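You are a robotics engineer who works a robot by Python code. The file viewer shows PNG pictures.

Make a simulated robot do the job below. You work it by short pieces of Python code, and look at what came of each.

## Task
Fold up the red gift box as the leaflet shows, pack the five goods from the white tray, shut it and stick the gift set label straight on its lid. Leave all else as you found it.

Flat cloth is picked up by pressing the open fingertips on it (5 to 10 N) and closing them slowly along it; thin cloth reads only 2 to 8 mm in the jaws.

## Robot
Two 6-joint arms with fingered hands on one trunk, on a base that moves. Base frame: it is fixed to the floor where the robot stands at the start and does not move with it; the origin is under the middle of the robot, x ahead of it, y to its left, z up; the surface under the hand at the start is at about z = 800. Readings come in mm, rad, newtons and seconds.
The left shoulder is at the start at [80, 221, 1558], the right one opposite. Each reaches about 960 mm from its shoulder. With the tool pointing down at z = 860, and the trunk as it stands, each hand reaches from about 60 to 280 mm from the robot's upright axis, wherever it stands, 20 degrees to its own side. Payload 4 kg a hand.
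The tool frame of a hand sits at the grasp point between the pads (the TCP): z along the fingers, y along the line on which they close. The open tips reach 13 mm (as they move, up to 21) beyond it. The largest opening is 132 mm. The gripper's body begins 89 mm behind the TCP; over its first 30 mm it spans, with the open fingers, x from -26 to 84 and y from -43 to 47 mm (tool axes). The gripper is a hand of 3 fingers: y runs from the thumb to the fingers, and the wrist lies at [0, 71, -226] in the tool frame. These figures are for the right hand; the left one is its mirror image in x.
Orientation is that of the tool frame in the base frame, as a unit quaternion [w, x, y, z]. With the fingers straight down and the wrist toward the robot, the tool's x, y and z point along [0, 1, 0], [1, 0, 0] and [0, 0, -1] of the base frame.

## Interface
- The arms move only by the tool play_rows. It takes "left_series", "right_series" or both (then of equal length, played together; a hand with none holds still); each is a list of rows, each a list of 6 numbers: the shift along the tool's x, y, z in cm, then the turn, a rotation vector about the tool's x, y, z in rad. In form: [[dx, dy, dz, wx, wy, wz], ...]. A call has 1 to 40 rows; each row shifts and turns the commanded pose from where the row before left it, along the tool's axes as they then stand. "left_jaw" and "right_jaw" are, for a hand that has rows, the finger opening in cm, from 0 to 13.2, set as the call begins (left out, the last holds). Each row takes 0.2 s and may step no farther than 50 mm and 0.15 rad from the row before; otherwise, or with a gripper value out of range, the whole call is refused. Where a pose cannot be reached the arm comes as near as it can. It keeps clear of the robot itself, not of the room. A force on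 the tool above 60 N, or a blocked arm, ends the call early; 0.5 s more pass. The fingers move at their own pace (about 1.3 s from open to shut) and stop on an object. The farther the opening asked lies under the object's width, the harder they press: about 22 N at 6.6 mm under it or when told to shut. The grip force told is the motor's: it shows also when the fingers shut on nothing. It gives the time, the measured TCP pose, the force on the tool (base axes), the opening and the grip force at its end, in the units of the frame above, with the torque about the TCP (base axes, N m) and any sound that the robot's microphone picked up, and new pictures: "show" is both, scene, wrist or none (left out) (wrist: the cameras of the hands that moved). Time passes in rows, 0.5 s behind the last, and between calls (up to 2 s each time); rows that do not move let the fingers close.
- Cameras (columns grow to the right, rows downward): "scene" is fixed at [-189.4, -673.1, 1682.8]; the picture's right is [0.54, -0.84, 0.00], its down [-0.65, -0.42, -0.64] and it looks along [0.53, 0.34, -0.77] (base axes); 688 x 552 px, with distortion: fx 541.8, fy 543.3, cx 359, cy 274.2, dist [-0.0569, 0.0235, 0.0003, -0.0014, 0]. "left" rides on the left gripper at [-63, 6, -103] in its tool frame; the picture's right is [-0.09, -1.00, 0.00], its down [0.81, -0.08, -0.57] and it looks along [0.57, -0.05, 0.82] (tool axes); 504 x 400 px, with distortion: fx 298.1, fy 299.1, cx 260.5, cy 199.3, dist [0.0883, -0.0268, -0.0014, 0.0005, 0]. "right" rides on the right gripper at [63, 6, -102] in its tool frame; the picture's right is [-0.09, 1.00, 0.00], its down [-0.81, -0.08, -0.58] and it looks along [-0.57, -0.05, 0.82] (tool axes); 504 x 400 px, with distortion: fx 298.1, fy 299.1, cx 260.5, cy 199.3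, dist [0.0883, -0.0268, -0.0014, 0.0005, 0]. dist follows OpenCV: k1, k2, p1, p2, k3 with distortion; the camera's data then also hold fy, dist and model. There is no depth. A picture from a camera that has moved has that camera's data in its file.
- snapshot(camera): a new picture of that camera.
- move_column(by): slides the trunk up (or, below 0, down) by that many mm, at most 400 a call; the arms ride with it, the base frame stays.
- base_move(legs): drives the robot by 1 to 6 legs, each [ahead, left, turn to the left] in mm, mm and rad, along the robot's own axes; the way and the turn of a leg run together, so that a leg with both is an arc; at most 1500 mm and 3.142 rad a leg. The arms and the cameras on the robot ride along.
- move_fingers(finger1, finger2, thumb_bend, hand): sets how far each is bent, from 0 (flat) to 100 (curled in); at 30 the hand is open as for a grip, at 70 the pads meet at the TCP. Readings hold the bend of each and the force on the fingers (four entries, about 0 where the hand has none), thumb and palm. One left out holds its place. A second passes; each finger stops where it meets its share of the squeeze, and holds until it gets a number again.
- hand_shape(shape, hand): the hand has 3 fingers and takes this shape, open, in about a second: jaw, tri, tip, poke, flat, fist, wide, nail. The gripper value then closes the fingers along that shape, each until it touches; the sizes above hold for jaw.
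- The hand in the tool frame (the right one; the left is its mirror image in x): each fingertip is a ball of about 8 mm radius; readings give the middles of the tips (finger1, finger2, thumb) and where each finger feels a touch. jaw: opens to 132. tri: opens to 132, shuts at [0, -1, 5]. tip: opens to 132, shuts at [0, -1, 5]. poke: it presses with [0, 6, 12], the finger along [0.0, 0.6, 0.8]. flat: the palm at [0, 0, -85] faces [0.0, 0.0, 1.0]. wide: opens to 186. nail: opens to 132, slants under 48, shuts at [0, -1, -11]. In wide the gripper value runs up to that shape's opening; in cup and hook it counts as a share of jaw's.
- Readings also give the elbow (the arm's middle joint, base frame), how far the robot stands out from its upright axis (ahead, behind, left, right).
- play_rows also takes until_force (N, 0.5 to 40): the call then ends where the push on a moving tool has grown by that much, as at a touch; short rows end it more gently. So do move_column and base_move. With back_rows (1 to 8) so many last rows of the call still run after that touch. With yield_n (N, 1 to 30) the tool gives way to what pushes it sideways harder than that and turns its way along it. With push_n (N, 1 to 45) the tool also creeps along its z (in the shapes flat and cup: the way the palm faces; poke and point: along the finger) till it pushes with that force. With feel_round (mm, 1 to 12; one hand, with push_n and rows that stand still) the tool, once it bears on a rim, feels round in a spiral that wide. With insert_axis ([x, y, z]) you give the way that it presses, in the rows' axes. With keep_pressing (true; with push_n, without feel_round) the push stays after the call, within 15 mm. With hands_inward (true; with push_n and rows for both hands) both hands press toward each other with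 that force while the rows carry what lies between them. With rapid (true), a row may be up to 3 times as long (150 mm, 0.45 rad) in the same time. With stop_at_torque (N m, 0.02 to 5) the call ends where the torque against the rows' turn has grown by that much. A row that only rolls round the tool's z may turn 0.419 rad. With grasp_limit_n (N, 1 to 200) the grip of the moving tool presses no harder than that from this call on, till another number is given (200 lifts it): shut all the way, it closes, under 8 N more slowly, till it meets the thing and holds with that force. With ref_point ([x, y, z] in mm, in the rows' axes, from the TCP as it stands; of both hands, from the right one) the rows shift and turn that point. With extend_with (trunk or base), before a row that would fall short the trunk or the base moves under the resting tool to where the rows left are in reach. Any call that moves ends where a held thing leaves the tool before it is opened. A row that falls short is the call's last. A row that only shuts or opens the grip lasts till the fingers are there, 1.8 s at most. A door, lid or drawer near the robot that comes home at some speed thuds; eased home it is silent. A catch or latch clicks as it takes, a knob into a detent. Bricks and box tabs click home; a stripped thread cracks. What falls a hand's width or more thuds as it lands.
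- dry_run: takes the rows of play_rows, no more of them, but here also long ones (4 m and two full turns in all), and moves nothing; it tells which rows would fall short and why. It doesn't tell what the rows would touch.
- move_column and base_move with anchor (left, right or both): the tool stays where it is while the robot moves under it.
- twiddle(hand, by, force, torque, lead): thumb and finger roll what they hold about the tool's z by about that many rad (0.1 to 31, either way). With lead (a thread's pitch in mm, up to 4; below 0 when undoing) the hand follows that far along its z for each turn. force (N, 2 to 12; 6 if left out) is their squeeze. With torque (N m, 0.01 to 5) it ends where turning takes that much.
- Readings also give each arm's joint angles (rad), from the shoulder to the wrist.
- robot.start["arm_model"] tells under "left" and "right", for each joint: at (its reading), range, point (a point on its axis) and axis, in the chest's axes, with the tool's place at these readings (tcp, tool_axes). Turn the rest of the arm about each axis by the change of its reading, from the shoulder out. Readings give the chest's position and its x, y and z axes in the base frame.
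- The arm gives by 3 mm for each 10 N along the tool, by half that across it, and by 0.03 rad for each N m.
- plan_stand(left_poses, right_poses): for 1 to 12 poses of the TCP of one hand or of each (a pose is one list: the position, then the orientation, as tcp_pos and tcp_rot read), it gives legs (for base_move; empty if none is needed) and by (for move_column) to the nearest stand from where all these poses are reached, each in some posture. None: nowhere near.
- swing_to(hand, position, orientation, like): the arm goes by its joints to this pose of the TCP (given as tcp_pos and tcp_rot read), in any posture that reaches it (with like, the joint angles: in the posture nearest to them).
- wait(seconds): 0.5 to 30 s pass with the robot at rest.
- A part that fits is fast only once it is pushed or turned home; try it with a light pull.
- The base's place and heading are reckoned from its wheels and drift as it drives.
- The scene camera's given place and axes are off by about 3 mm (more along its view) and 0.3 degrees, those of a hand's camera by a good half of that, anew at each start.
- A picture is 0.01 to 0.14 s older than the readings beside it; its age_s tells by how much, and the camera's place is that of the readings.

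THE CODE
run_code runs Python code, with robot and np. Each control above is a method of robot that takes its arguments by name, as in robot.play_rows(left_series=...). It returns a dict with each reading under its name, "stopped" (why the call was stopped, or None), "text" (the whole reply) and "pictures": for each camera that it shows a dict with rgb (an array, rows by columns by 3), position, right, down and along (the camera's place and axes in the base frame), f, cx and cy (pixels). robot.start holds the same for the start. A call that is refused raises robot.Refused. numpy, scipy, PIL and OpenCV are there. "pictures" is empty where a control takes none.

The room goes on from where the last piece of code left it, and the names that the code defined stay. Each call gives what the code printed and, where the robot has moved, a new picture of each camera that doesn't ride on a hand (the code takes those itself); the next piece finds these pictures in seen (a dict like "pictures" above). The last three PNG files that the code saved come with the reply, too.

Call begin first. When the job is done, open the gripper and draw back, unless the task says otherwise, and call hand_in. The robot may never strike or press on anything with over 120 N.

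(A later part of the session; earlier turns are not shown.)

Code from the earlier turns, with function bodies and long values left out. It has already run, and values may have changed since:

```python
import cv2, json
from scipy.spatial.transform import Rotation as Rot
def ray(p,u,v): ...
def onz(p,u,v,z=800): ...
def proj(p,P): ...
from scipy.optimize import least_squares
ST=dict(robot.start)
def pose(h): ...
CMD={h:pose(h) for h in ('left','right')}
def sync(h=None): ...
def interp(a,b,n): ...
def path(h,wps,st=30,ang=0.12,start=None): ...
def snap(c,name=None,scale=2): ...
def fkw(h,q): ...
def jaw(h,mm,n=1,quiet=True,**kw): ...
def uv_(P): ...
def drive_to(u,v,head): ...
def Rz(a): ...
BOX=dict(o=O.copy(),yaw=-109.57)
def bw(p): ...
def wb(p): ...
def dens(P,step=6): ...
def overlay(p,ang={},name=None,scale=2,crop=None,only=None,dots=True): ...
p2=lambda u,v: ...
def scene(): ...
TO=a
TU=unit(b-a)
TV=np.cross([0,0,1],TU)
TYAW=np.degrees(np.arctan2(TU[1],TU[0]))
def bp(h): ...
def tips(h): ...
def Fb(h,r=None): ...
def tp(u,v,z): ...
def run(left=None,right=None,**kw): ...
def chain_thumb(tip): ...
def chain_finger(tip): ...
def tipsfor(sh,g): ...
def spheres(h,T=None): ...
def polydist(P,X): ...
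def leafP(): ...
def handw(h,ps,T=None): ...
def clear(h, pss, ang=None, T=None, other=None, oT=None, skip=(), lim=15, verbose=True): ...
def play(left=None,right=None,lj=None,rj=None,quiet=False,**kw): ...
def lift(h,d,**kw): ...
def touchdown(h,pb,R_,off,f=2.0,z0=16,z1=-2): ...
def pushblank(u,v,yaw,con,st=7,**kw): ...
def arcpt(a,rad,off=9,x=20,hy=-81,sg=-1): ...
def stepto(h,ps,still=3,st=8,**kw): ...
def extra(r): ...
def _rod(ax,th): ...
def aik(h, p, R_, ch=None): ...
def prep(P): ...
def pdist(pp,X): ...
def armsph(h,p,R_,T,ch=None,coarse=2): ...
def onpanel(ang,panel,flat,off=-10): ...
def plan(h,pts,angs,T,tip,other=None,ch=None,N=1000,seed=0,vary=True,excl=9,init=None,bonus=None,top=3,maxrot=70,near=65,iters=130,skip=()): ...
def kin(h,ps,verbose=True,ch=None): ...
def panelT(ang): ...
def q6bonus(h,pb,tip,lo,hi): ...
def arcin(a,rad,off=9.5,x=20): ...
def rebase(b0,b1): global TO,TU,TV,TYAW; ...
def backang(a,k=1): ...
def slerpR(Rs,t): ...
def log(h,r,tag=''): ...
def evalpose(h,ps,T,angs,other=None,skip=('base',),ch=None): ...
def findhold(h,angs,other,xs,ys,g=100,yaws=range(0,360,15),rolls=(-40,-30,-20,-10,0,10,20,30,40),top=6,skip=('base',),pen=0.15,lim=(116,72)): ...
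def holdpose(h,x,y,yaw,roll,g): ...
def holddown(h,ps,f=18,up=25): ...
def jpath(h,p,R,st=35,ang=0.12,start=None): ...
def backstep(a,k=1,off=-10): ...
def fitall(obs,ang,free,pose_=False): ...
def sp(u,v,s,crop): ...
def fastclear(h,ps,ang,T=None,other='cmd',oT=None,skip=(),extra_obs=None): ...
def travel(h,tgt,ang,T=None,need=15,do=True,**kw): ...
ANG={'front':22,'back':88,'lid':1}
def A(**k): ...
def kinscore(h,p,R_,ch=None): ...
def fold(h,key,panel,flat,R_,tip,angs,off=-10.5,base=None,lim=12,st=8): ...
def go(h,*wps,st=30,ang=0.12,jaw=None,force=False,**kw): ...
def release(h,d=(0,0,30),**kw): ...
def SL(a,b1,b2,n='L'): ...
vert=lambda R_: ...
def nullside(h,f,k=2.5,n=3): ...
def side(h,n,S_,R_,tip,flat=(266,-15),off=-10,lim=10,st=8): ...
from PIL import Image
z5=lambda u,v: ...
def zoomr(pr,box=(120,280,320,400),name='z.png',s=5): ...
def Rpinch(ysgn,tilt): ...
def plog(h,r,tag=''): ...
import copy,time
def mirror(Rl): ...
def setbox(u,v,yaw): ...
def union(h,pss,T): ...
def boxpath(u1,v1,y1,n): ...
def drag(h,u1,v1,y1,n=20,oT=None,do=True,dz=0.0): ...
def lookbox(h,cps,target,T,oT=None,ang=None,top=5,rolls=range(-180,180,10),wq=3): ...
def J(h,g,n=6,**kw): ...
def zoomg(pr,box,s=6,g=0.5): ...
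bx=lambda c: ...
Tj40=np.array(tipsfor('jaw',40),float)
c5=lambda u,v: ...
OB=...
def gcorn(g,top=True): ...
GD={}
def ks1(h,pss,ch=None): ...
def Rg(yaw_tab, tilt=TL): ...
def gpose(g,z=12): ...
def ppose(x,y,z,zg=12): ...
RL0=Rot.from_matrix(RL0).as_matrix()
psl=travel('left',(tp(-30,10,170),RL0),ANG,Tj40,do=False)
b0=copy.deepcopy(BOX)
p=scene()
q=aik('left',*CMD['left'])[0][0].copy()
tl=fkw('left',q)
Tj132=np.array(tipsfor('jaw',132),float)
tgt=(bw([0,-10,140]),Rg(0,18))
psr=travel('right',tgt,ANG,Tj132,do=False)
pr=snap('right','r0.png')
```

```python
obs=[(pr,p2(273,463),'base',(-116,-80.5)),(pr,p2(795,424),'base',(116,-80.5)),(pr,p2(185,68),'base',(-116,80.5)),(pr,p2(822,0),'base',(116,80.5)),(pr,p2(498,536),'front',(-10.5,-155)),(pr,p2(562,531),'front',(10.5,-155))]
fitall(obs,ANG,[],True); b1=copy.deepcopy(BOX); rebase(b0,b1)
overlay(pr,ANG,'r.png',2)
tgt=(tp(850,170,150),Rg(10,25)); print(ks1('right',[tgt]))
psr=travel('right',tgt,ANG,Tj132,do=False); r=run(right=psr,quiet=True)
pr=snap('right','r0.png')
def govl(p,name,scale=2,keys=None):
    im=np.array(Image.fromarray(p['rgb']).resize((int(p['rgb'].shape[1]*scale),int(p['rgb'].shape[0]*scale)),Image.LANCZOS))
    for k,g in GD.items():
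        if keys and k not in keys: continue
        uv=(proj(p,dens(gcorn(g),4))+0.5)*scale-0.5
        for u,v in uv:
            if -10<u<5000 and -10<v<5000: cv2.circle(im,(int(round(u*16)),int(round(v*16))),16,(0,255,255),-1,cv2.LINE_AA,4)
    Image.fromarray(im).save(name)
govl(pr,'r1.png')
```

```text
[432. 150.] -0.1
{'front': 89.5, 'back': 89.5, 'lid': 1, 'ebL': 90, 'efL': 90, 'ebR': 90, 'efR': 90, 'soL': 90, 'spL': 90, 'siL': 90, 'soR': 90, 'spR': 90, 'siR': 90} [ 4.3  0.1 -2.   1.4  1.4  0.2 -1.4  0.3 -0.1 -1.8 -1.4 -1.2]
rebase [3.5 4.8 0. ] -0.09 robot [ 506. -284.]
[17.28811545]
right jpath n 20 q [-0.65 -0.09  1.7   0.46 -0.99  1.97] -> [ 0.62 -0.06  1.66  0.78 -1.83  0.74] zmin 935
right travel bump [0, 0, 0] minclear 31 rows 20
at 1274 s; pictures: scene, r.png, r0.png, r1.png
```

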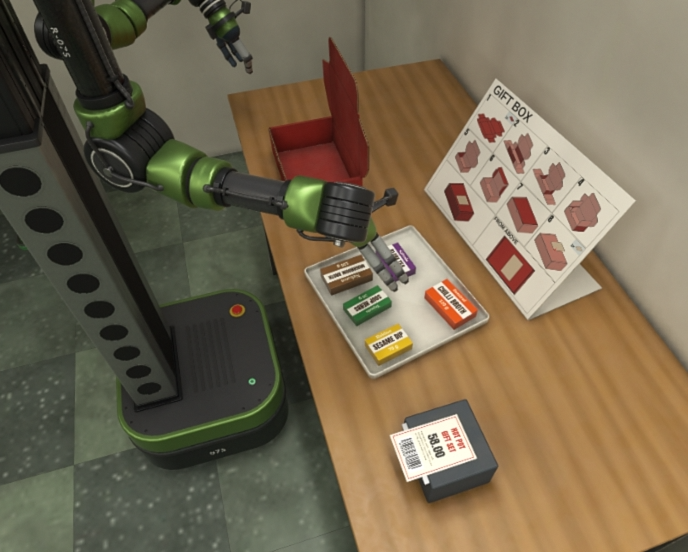

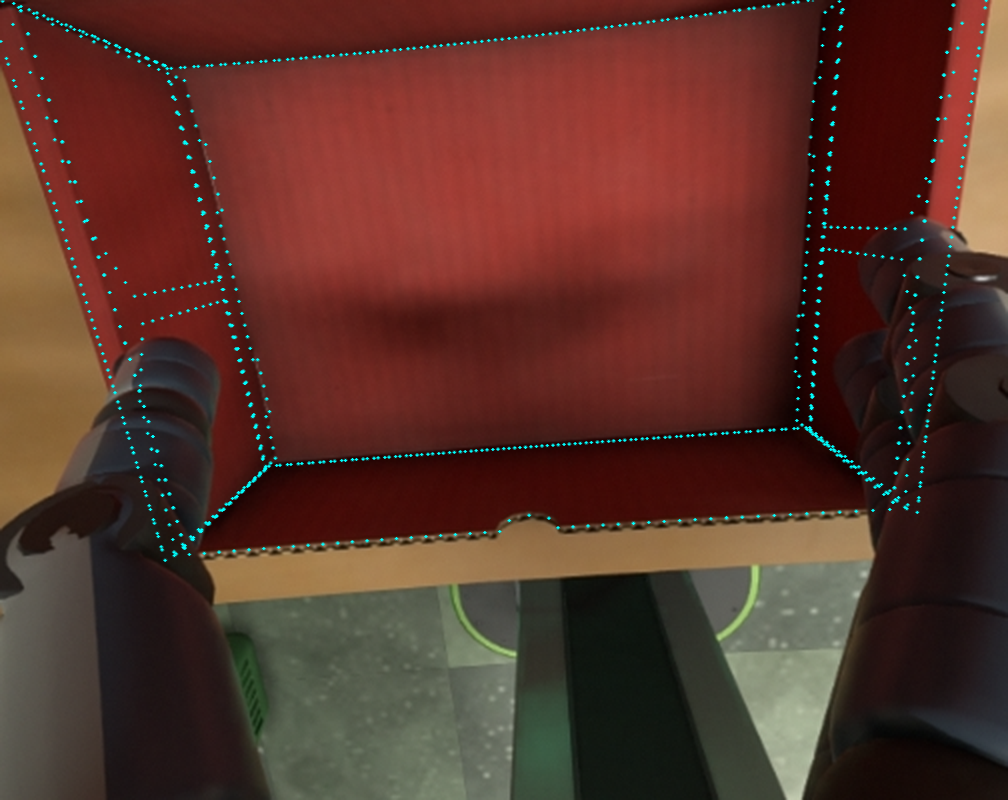

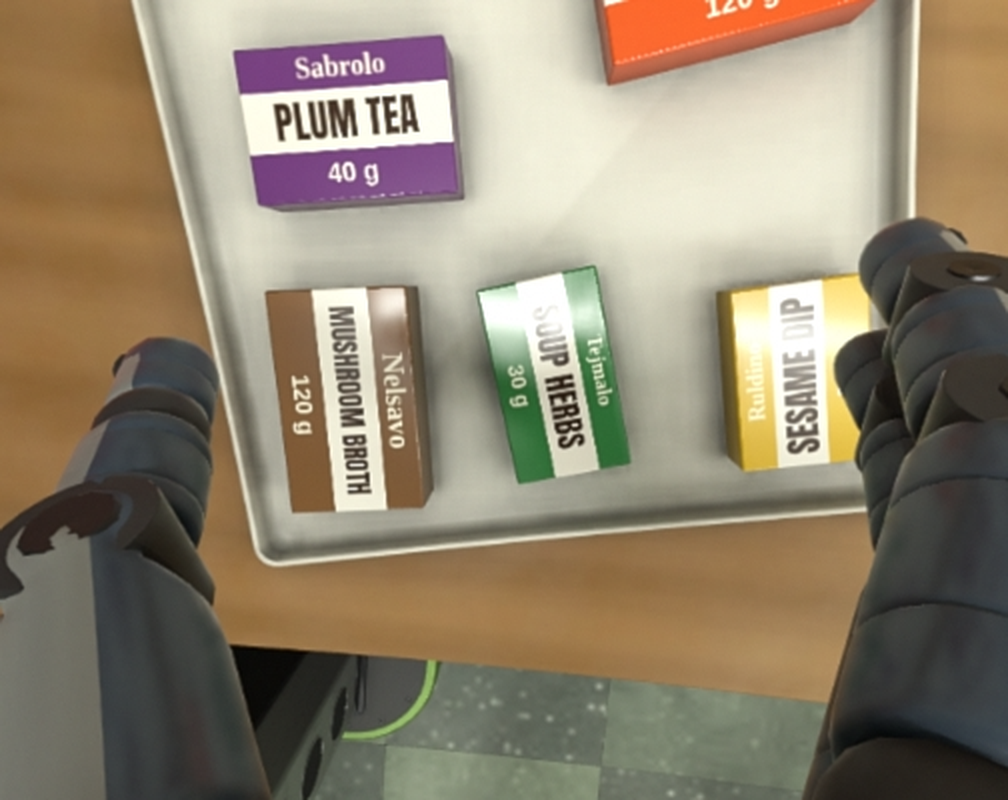

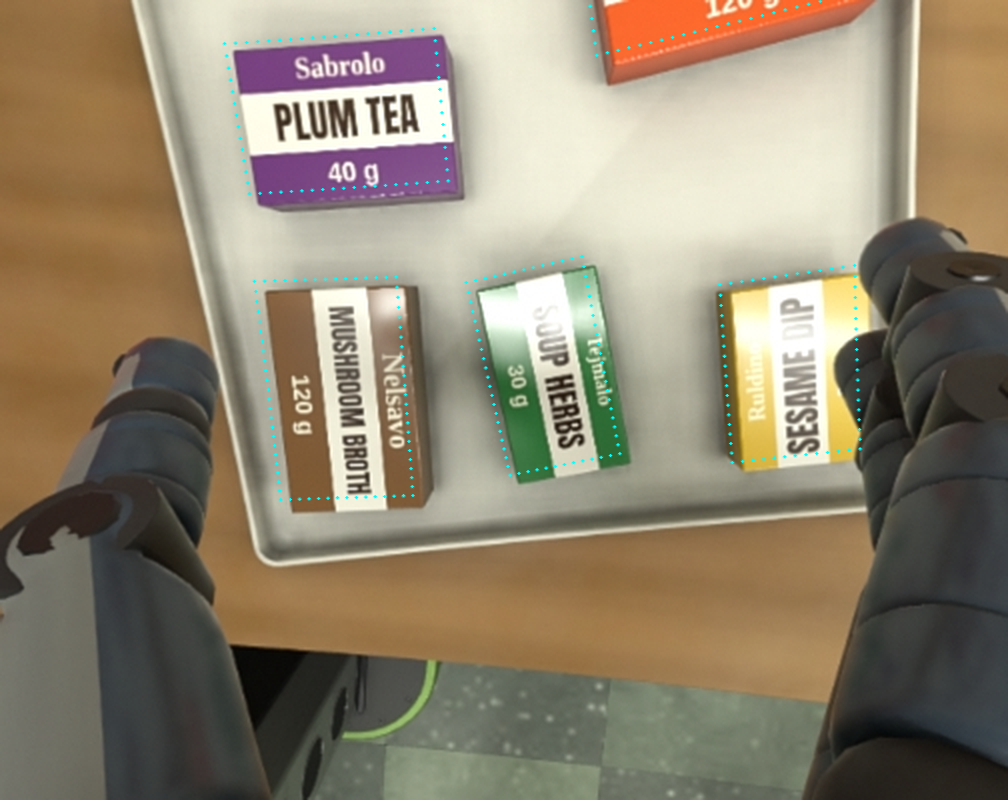

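```python
prA=pr
tgt=(tp(880,235,140),Rg(10,42)); print(ks1('right',[tgt]),fastclear('right',[tgt],ANG,Tj132,oT=Tj40).round())
psr=travel('right',tgt,ANG,Tj132,do=False); r=run(right=psr,quiet=True)
prB=snap('right','r0.png'); govl(prB,'r1.png')
```

```text
[34.26493536] [[122. 206. 182. 265.  77.]]
right jpath n 3 q [ 0.62 -0.06  1.66  0.78 -1.83  0.74] -> [ 0.69  0.05  1.41  0.95 -1.66  0.42] zmin 942
right travel bump [0, 0, 0] minclear 77 rows 3
at 1275 s; pictures: scene, r0.png, r1.png
```

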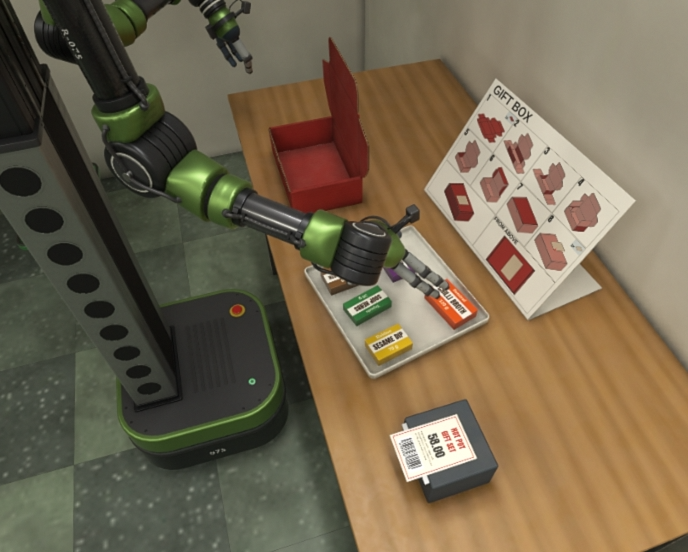

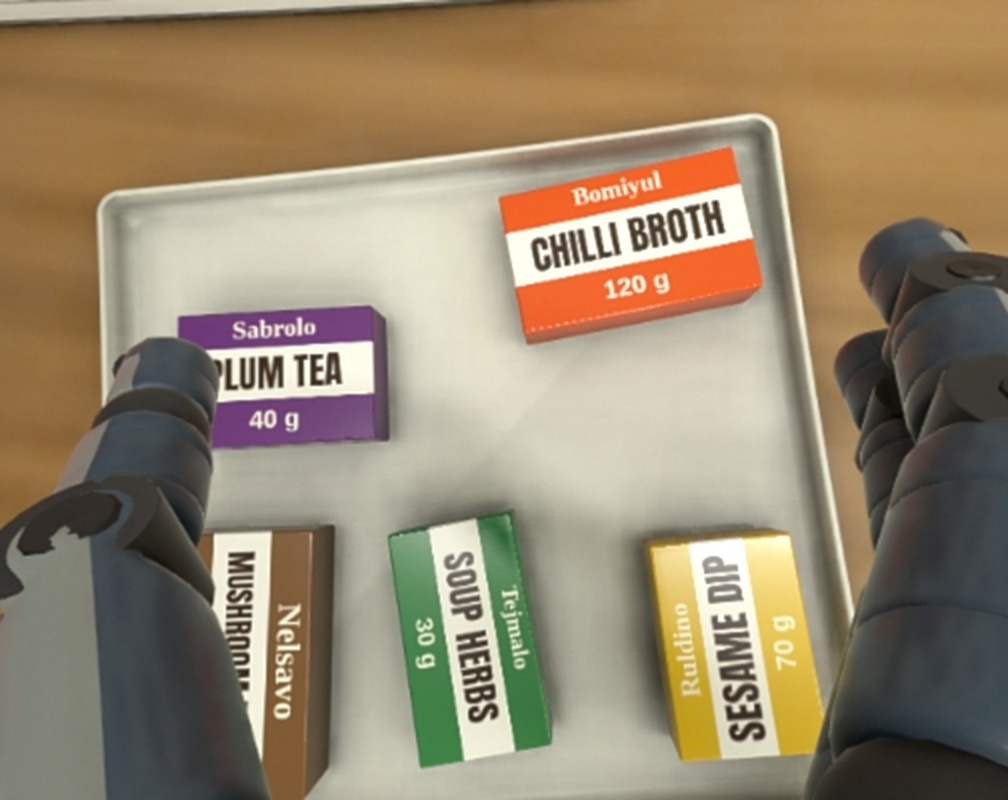

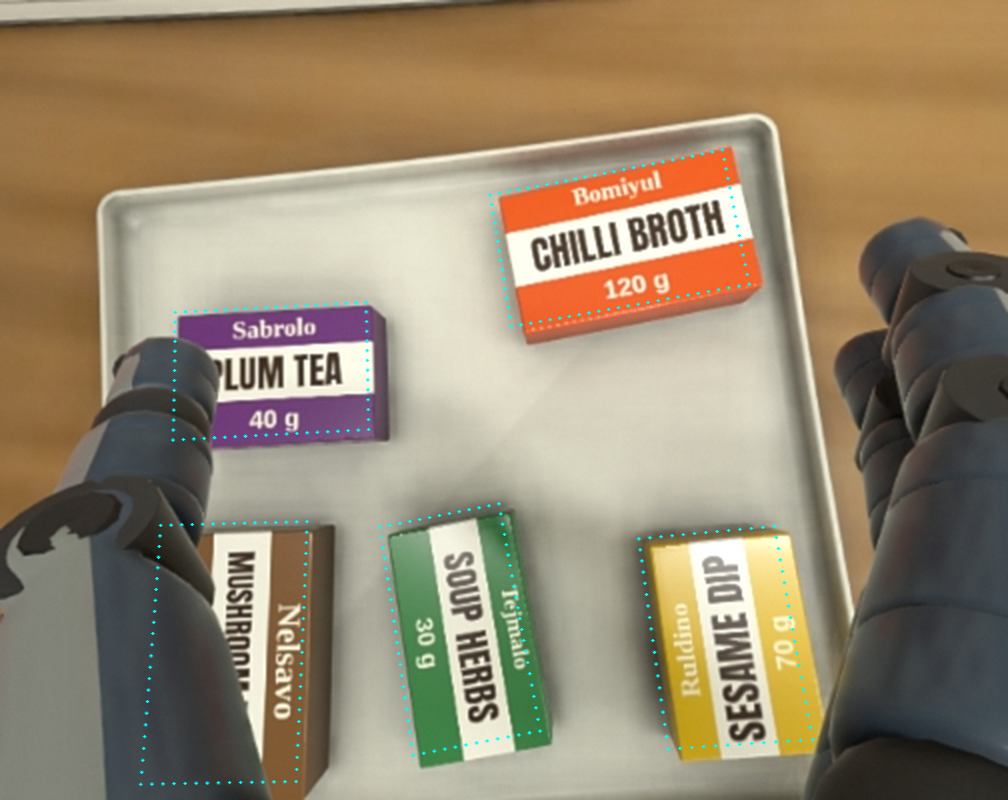

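```python
WA={'purple':{0:(258,205),1:(234,50),2:(443,36),3:(458,194)},'brown':{0:(292,512),1:(265,292),2:(406,286),3:(423,507)},'green':{0:(519,483),1:(477,291),2:(594,266),3:(629,464)},'yellow':{0:(745,471),1:(731,292)},'orange':{0:(616,65)}}
WB={'purple':{1:(178,316),2:(372,307),3:(375,439)},'brown':{2:(312,533)},'green':{0:(421,768),1:(388,535),2:(509,513),3:(548,746)},'yellow':{0:(683,761),1:(649,545),2:(789,533)},'orange':{0:(524,333),1:(499,198),2:(732,148),3:(763,285)}}
ps_=scene(); keys=list(GD)
def f(x):
    out=[]
    for j,k in enumerate(keys):
        g=np.r_[x[6*j:6*j+6],x[30]]; T_=gcorn(g); B_=gcorn(g,False); off=x[31]*TU+x[32]*TV
        t,b=OB[k]
        out+=[proj(ps_,T_[i]+off)[0]-c5(*q) for i,q in enumerate(t)]+[proj(ps_,B_[i]+off)[0]-c5(*q) for i,q in b.items()]
        out+=[proj(prA,T_[i])[0]-p2(*q) for i,q in WA[k].items()]+[proj(prB,T_[i])[0]-p2(*q) for i,q in WB[k].items()]
    return np.r_[np.concatenate(out),x[31:33]*0.1]
s=least_squares(f,np.r_[np.concatenate([GD[k][:6] for k in keys]),1,0,0])
for j,k in enumerate(keys): GD[k]=np.r_[s.x[6*j:6*j+6],s.x[30]]; print(k,GD[k].round(1))
print(s.x[30:],abs(s.fun).max())
govl(prB,'r1.png')
```

```text
brown [776.6 131.1   7.5  56.3  92.6  21.6   4.6]
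purple [773.5 238.9   8.7  78.7  54.   18.6   4.6]
green [861.4 148.3  16.4  48.1  83.9  16.1   4.6]
yellow [960.3 158.9  12.7  50.8  74.1  18.1   4.6]
orange [908.8 307.3  16.6  94.4  57.2  19.4   4.6]
[ 4.6176486  -1.72551493  1.56280419] 1.156741794609374
at 1275 s; pictures: r1.png
```

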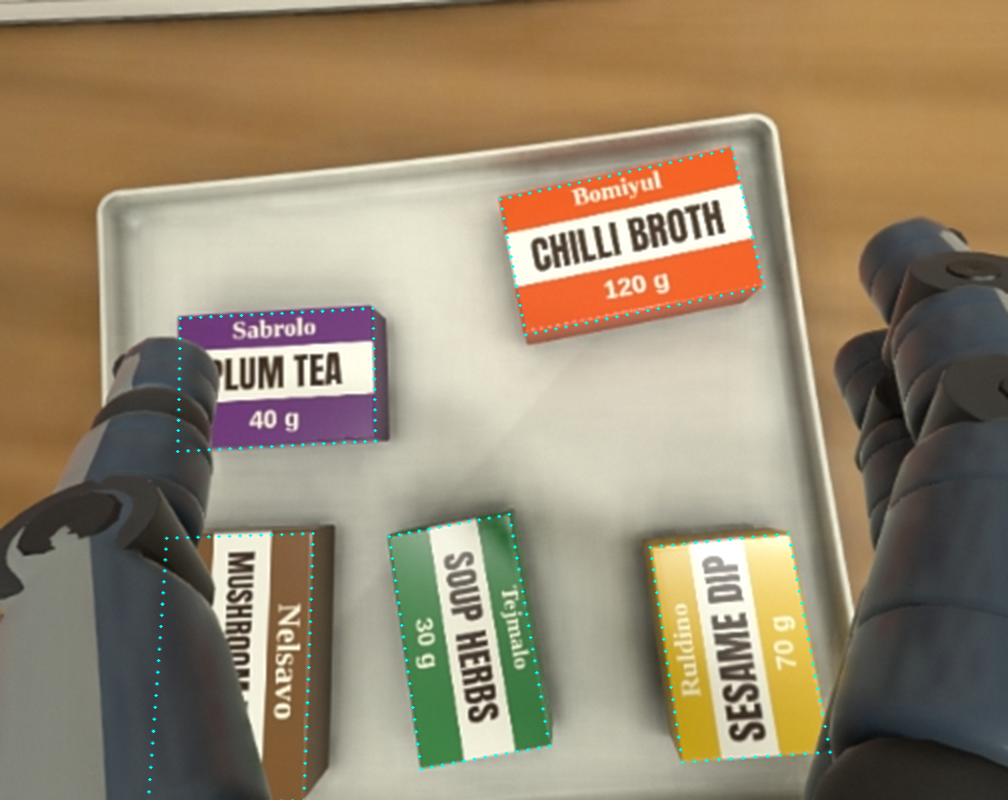

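```python
def line3(pa,a1,a2,pb,b1,b2):
    n=np.cross(ray(pa,*a1),ray(pa,*a2)); oa=np.array(pa['position'],float); ob=np.array(pb['position'],float); out=[]
    for b in (b1,b2):
        d=ray(pb,*b); P=ob+d*((oa-ob)@n)/(d@n); out.append(np.r_[(P-TO)@TU,(P-TO)@TV,P[2]-802].round(1))
    return out
print(line3(ps_,c5(600,65),c5(965,490),prB,p2(120,192),p2(755,115)))
print(line3(ps_,c5(60,265),c5(565,53),prA,p2(135,5),p2(256,545)))
print(gcorn(GD['orange']).round(), [uv_(x) for x in gcorn(GD['orange'])],[uv_(x) for x in gcorn(GD['brown'])],[uv_(x) for x in gcorn(GD['yellow'])])
print(line3(ps_,c5(400,805),c5(965,520),prB,p2(778,140),p2(852,610)))
Image.fromarray(zoomg(prB,(230,40,420,180),5,1.0)).save('z1.png')
```

```text
[array([761.8, 277.8, 101.5]), array([938.6, 327.3,  79. ])]
[array([697.9, 269.4,  26.7]), array([737.9,  63.3,  22.4])]
[[ 448. -413.  826.]
 [ 501. -433.  826.]
 [ 467. -521.  826.]
 [ 414. -500.  826.]] [array([872., 266.]), array([855., 321.]), array([946., 348.]), array([962., 293.])] [array([755.,  81.]), array([743., 173.]), array([798., 181.]), array([811.,  89.])] [array([944., 117.]), array([927., 189.]), array([977., 201.]), array([993., 128.])]
[array([965.9, 357.8,  14.7]), array([1003.1,  175.3,   15.1])]
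at 1275 s; pictures: z1.png
```

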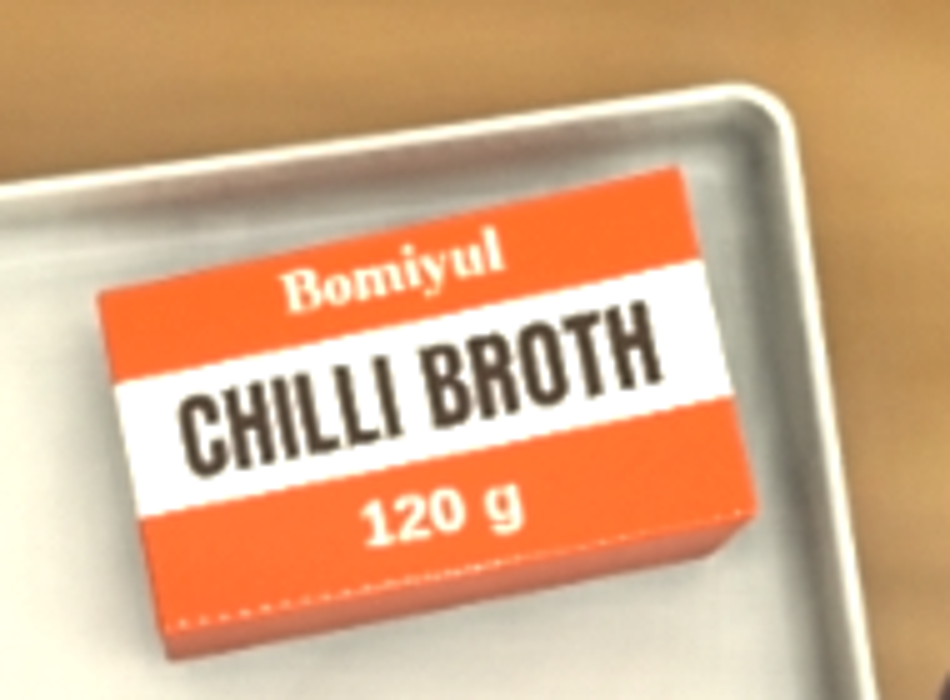

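```python
print(uv_(onz(prB,*p2(610,133),817)))
def gw(k): return min(GD[k][3],GD[k][4])
def gpose(k,zc=12):
    u,v,yaw,a,b,h,z0=GD[k]; R_=Rg(yaw if a<b else yaw-90)
    return (tp(u,v,z0+zc)-R_@[0,0,4.5],R_)
def above(k,m=12,up=45):
    p_,R_=gpose(k); T=np.array(tipsfor('jaw',gw(k)+m),float); tgt=(p_+[0,0,up],R_)
    print(k,'kin',ks1('right',[tgt,(p_,R_)]).round())
    jaw('right',gw(k)+m)
    ps=travel('right',(p_+[0,0,max(up,60)],R_),ANG,T,do=False); run(right=ps,quiet=True)
    stepto('right',tgt,still=3)
    pr=snap('right'); govl(pr,'r1.png'); print(uv_(pose('right')[0]),[np.r_[uv_(x),x[2]-802].round(1) for x in bw(tips('right'))]); return pr
pr=above('brown')
```

```text
[898. 357.]
brown kin [35. 46.]
right jpath n 7 q [ 0.69  0.05  1.41  0.95 -1.66  0.42] -> [ 0.39 -0.12  1.58  0.68 -1.69  0.99] zmin 883
right travel bump [0, 0, 0] minclear 26 rows 7
[776. 131.] [array([816. , 149. ,  62.4]), array([819. , 126. ,  57.9]), array([734. , 126. ,  61.9])]
at 1280 s; pictures: scene, r1.png
```

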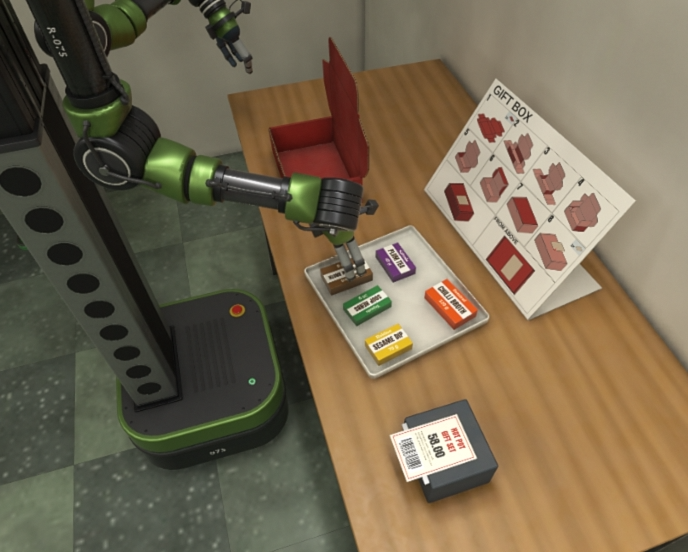

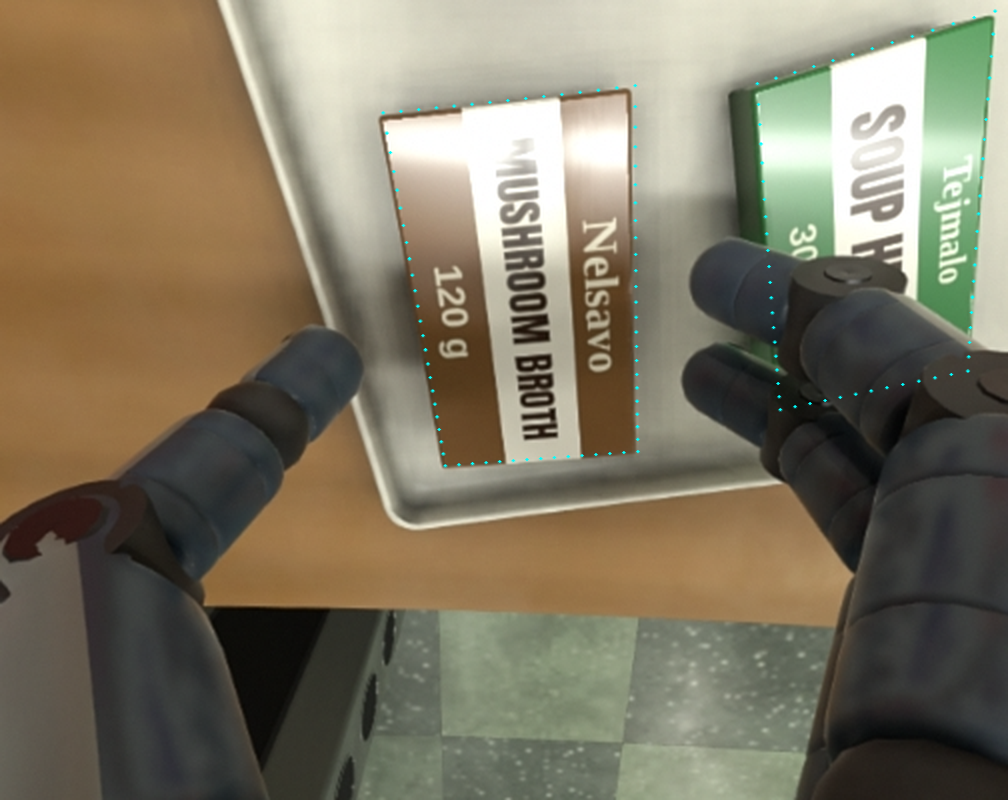

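```python
def grab(k,zc=12,lim=10):
    p_,R_=gpose(k,zc)
    r=go('right',(p_,R_),st=6,until_force=2.5,quiet=True); plog('right',r,'down'); print([np.r_[uv_(x),x[2]-802].round(1) for x in bw(tips('right'))])
    if r['stopped']: return False
    r=J('right',gw(k)-10,n=8,grasp_limit_n=lim)
    r=play(right=interp(CMD['right'],(p_+[0,0,12],R_),4)+interp((p_+[0,0,12],R_),(p_+[0,0,55],R_),4)+[(p_+[0,0,55],R_)]*4,quiet=True); plog('right',r,'up')
    pr=snap('right','r0.png'); return True
grab('brown')
```

```text
down F [ 0.2 -0.5 -0.8] ff [0.1, 0.0, 0.0] gap 67.9 touch [[11.5, 5.5, 4.0], [-10.2, 5.0, 4.3], [0.1, -4.6, 3.2]] tcp [339.5 -21.4  18.9] oF [ 0.   0.1 -0.9] [] 
[array([817. , 146. ,  15.8]), array([820. , 123. ,  11.3]), array([735. , 123. ,  15.3])]
g 46.3086740350381 gap 53.6 tipdist 69.6 ff [4.6, 4.6, 9.1] F [-0.1 -0.1 -0. ]   
up F [-0.2  0.1 -1. ] ff [4.5, 4.6, 8.9] gap 53.5 touch [[11.1, 29.1, 5.0], [-12.0, 28.4, 4.8], [0.2, -28.2, 4.2]] tcp [339.3 -20.1  75.7] oF [ 0.2 -0.1  0.1] []
at 1287 s; pictures: scene, r0.png
```

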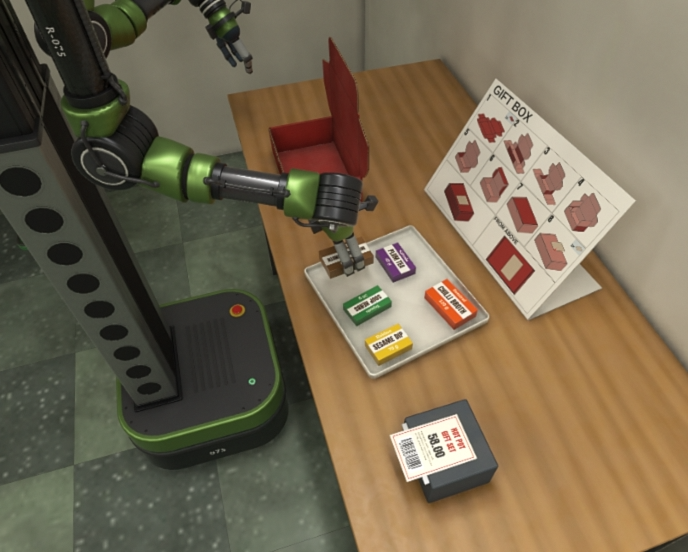

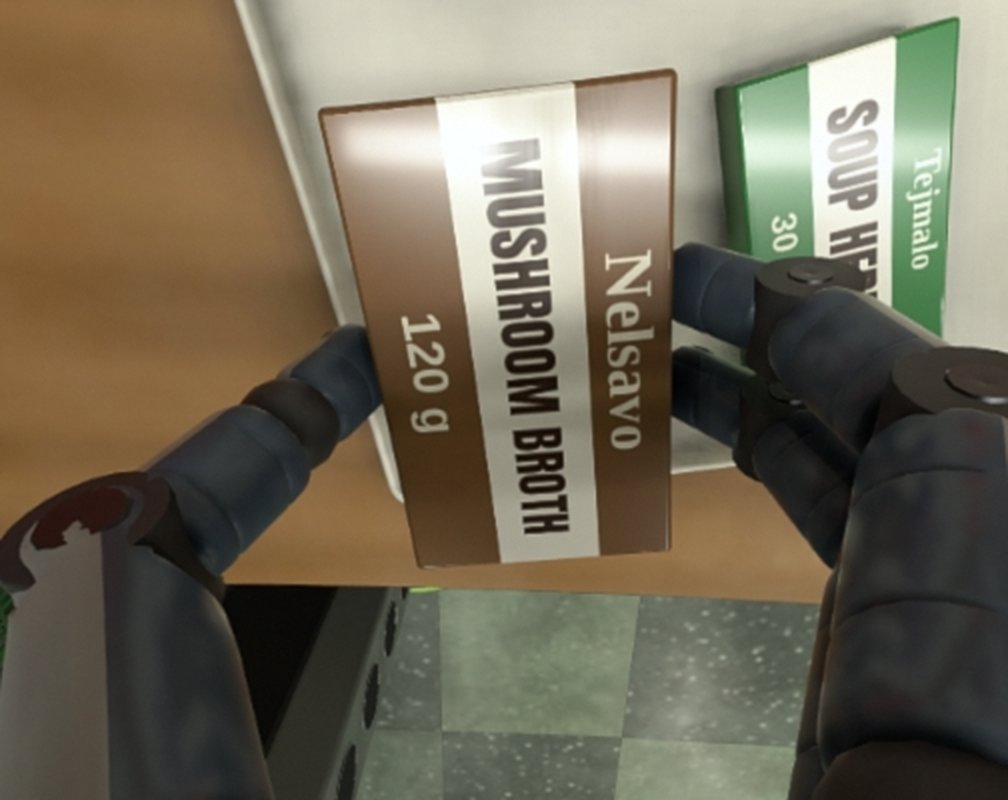

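```python
def carry(k,x,y,zs,zc=12,via=()):
    T=np.array(tipsfor('jaw',gw(k)+8),float); p0,R0_=CMD['right']; pp,Rp_=ppose(x,y,zs,zc)
    wps=list(via)+[(tp(660,125,122),Rg(0)),(bw([x+60,-22,122]),Rp_),(bw([x,-15,120]),Rp_),(np.r_[pp[:2],802+100],Rp_),(pp+[0,0,14],Rp_)]
    ps=path('right',wps,22,0.1); kin('right',ps); d=fastclear('right',ps,ANG,T,oT=Tj40,skip=('base',)); print('clear',d.min(0).round())
    if d[:,:4].min()<3: raise Exception('tight')
    for i in range(0,len(ps),40): r=run(right=ps[i:i+40],quiet=True)
    plog('right',r,'over'); pr=snap('right'); overlay(pr,ANG,'r.png',2)
    return pp,Rp_
def setdown(k,pp,Rp_,m=7):
    r=go('right',(pp-[0,0,5],Rp_),st=3,until_force=2.5,quiet=True); plog('right',r,'touch'); print('z vs plan',(pose('right')[0]-pp).round(1))
    sync('right'); J('right',gw(k)+m,n=6)
    p_=CMD['right'][0]
    r=go('right',(p_+[0,0,20],Rp_),st=5,quiet=True); plog('right',r,'off')
    r=go('right',(np.r_[p_[:2],802+105]-8*TV,Rp_),(bw([wb(p_)[0],-15,125]),Rp_),st=15,quiet=True)
    pr=snap('right','r0.png')
pp,Rp_=carry('brown',-43,4,0,via=[(tp(760,125,115),Rg(5))])
```

```text
right kin min 29.4 at 1/26 q [ 0.35 -0.17  1.73  0.7  -1.71  1.12] slack 72 maxjump 0.08 end [-0.68  0.15  1.11  0.64 -0.78  1.84]
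clear [ 20. 230.   5. 122.  40.]
over F [-0.2  0.5 -1.5] ff [4.4, 4.5, 9.0] gap 53.5 touch [[12.2, 28.4, 4.9], [-11.5, 28.9, 5.3], [0.2, -28.9, 4.0]] tcp [-43.1   3.9  29. ] oF [ 0.2 -0.5 -0.5] []
at 1294 s; pictures: scene, r.png
```

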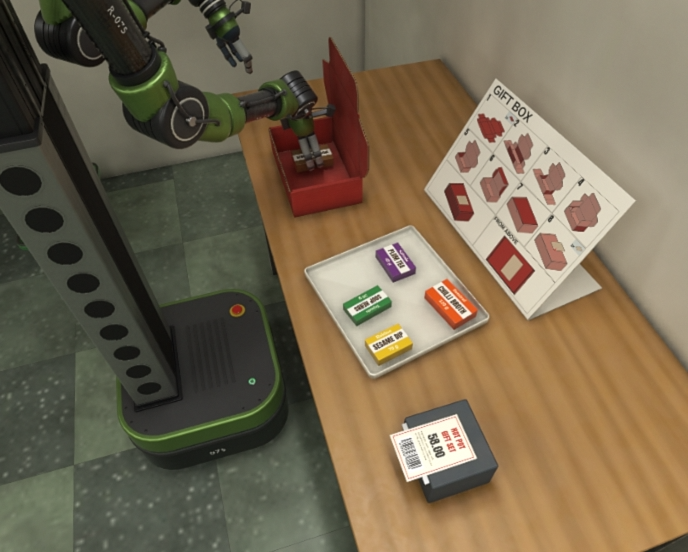

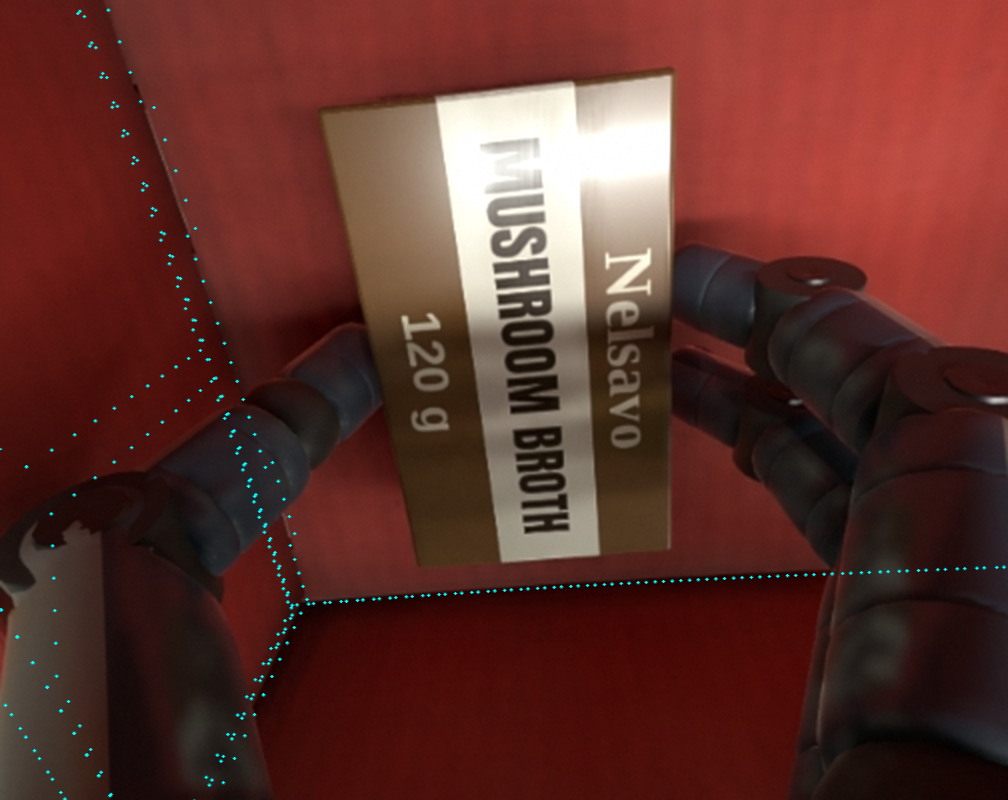

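```python
setdown('brown',pp,Rp_)
r=go('right',(tp(560,115,130),Rg(0)),(tp(700,130,125),Rg(0)),st=30,quiet=True)
pr=above('orange',m=10)
```

```text
t=1295.2 stop=stopped in row 6 (right hand): the force on the tool changed by as much as was asked; the commanded pose now lies on the row's line, as far along as the tool got
 r p=[654.2  32.7 819.9] dcmd=[0.9 0.2 6.5] dang=0.006 F=[-0.5, -0.9, 0.1] gap=53.5 ff=[4.9, 5.0, 0.0, 0.0, 9.2, 0.0]
  right_touch: [[10.9, 29.2, 5.2], [-12.1, 28.9, 4.7], [0.2, -28.8, 4.2]]
  right joints allow a turn about the tool's z of: [0.524, -1.745]
  stopped in row 6 (right hand): the force on the tool changed by as much as was asked; the commanded pose now lies on the row's line, as far along as the tool got
touch F [1.  0.2 0.1] ff [4.9, 5.0, 9.2] gap 53.5 touch [[10.9, 29.2, 5.2], [-12.1, 28.9, 4.7], [0.2, -28.8, 4.2]] tcp [-43.7   3.8  17.9] oF [-0.1  0.1 -1.7] [('stopped in row 6 (right hand)', "the force on the tool changed by as much as was asked; the commanded pose now lies on the row's line, as far along as the tool got")] stopped in row 6 (right hand): the force on the tool changed by as much as was asked; the commanded pose now lies on the row's line, as far along as the tool got
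z vs plan [0.9 0.2 1.5]
g 63.3086740350381 gap 62.4 tipdist 78.8 ff [0.0, 0.0, 0.0] F [ 0.1 -0.   0. ]   
off F [-0.3 -0.6 -0.2] ff [0.0, 0.0, 0.0] gap 62.4 touch [[10.9, 29.2, 5.2], [-12.1, 28.9, 4.7], [0.2, -28.8, 4.2]] tcp [-44.3   4.7  39.7] oF [-1.5  0.3 -0.1] [] 
orange kin [56. 28.]
right jpath n 13 q [ 0.15 -0.22  1.8   0.72 -1.54  1.35] -> [ 0.36  0.26  1.12  0.43 -0.76  2.21] zmin 882
right travel bump [0, 0, 0] minclear 23 rows 13
[908. 309.] [array([932. , 273. ,  66.8]), array([909. , 265. ,  62.8]), array([896. , 349. ,  66.7])]
at 1308 s; pictures: scene, r0.png, r1.png
```

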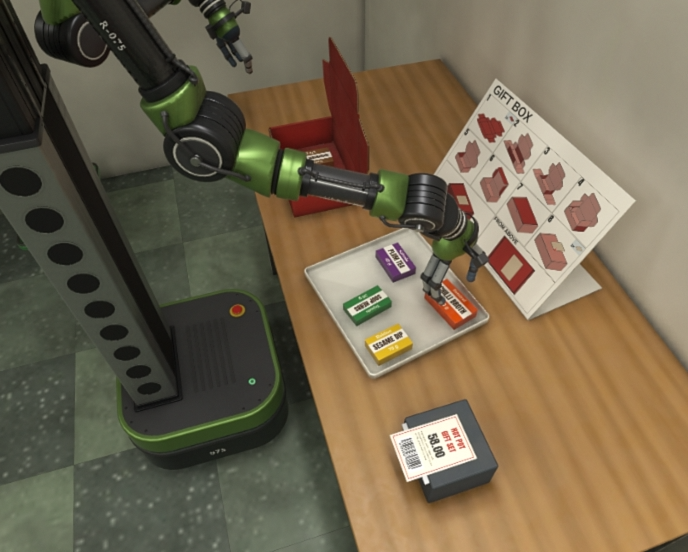

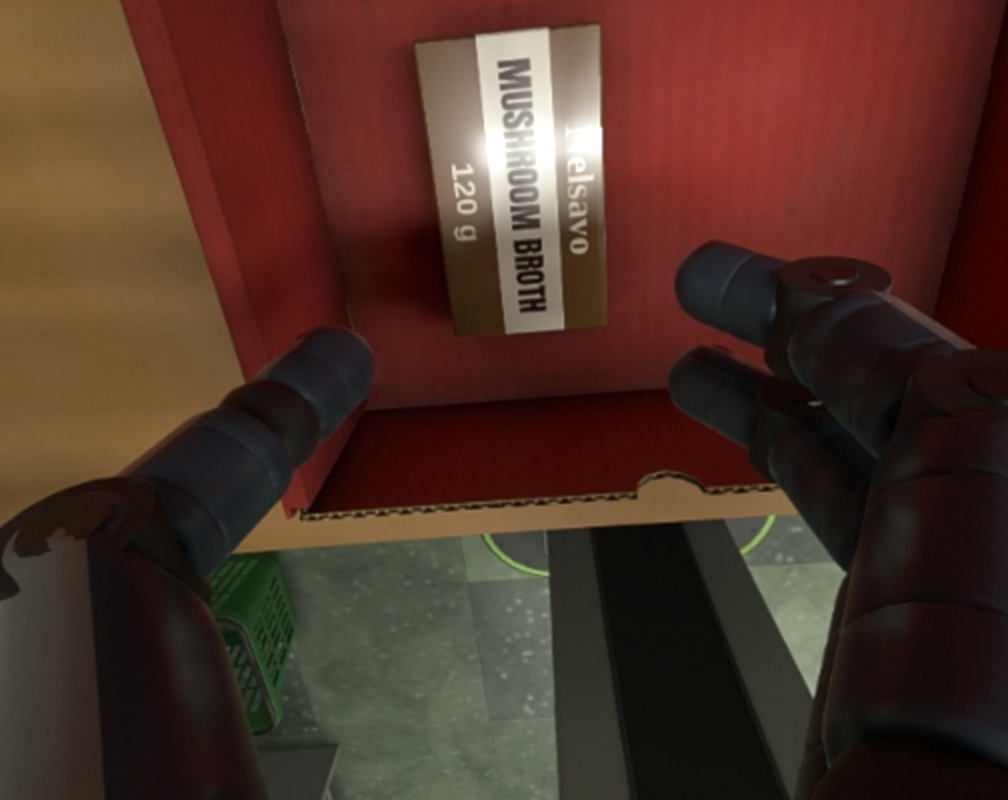

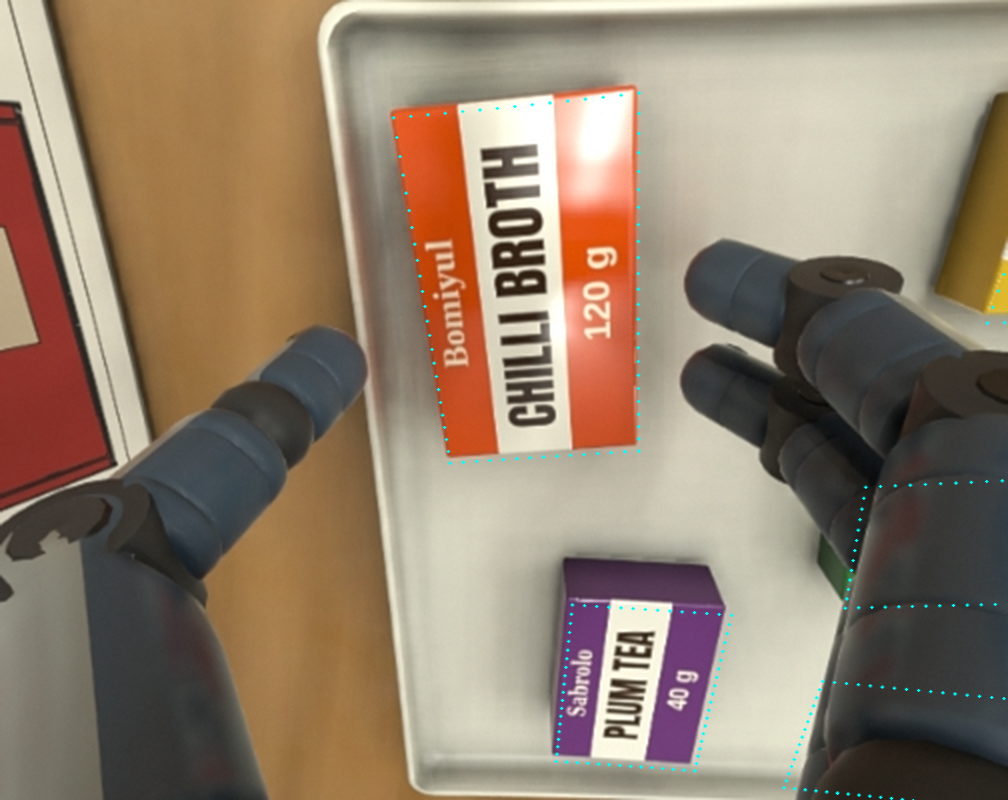

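```python
g_=GD['orange'].copy(); GD['orange'][0]+=1.0+0.9; GD['orange'][1]-=2.9
stepto('right',(gpose('orange')[0]+[0,0,35],gpose('orange')[1]))
ok=grab('orange',zc=13)
```

```text
down F [-0.1  0.1 -0.1] ff [0.1, 0.0, 0.4] gap 65.9 touch [None, None, [0.1, -49.5, 9.0]] tcp [473.  156.9  24.8] oF [-0.3  0.1  0.6] [] 
[array([935. , 271. ,  21.4]), array([912. , 263. ,  17.4]), array([899. , 347. ,  21.3])]
g 47.210550457319556 gap 53.7 tipdist 69.5 ff [5.4, 4.7, 9.9] F [-0.1  0.2 -0.1]   
up F [-0.2 -0.2 -1.4] ff [5.3, 4.6, 9.8] gap 53.4 touch [[12.2, 29.0, 4.7], [-10.7, 28.8, 5.3], [0.1, -29.1, 4.1]] tcp [471.1 155.7  80. ] oF [ 0.1  0.  -0.1] []
at 1316 s; pictures: scene, r0.png
```

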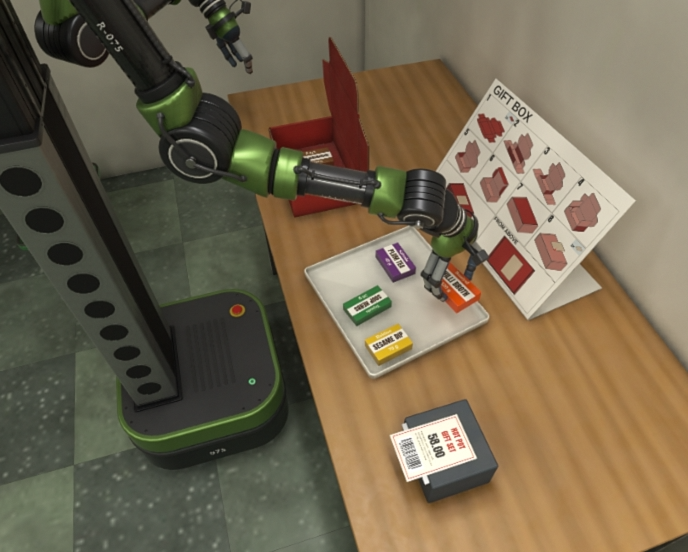

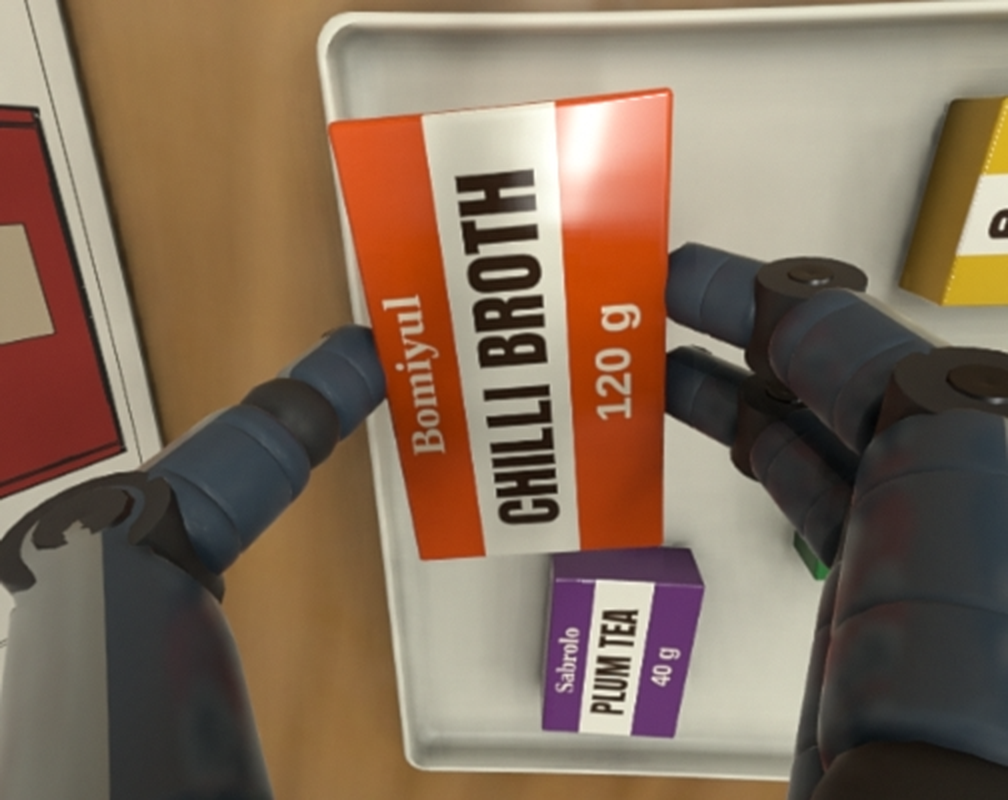

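```python
_log=plog
def plog(h,r,tag=''):
    print(tag,'F',Fb(h,r).round(1),'ff',[ST[h+'_finger forces'][i] for i in (0,1,4)],'gap',ST[h+'_finger_gap'],'tcp',bp(h),'HEARD '+r['heard'] if 'heard' in r else '',(r['stopped'] or '')[:70])
pp,Rp_=carry('orange',45,4,0,zc=15,via=[(tp(880,260,110),Rg(-60)),(tp(790,160,118),Rg(-25))])
setdown('orange',pp,Rp_)
```

```text
right kin min 56.2 at 16/32 q [ 0.02 -0.24  1.81  0.71 -1.44  1.44] slack 93 maxjump 0.10 end [-0.5   0.    1.3   0.69 -0.92  1.68]
clear [ 23. 102.   9. 199.  33.]
over F [-0.2  0.5 -1.4] ff [5.2, 5.2, 10.6] gap 53.4 tcp [45.1  4.3 36. ]  
t=1325.7 stop=stopped in row 6 (right hand): the force on the tool changed by as much as was asked; the commanded pose now lies on the row's line, as far along as the tool got
 r p=[599.5 -37.6 825.1] dcmd=[ 0.5 -0.9  8.7] dang=0.007 F=[0.4, -0.9, -0.1] gap=53.7 ff=[5.3, 5.6, 0.1, 0.0, 10.9, 0.1]
  right_touch: [[12.0, 28.3, 4.1], [-11.5, 28.6, 4.5], [-0.5, -29.1, 4.2]]
  right joints allow a turn about the tool's z of: [0.698, -5.236]
  stopped in row 6 (right hand): the force on the tool changed by as much as was asked; the commanded pose now lies on the row's line, as far along as the tool got
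touch F [ 0.5  0.9 -0.1] ff [5.3, 5.6, 10.9] gap 53.7 tcp [45.4  4.1 23.1]  stopped in row 6 (right hand): the force on the tool changed by as muc
z vs plan [ 0.5 -0.9  3.7]
g 64.21055045731956 gap 62.9 tipdist 81.0 ff [0.0, 0.0, 0.0] F [0.  0.  0.2]   
off F [-0.6  0.3  0.6] ff [0.0, 0.1, 0.0] gap 62.9 tcp [46.1  4.9 43.4]
at 1331 s; pictures: scene, r.png, r0.png
```

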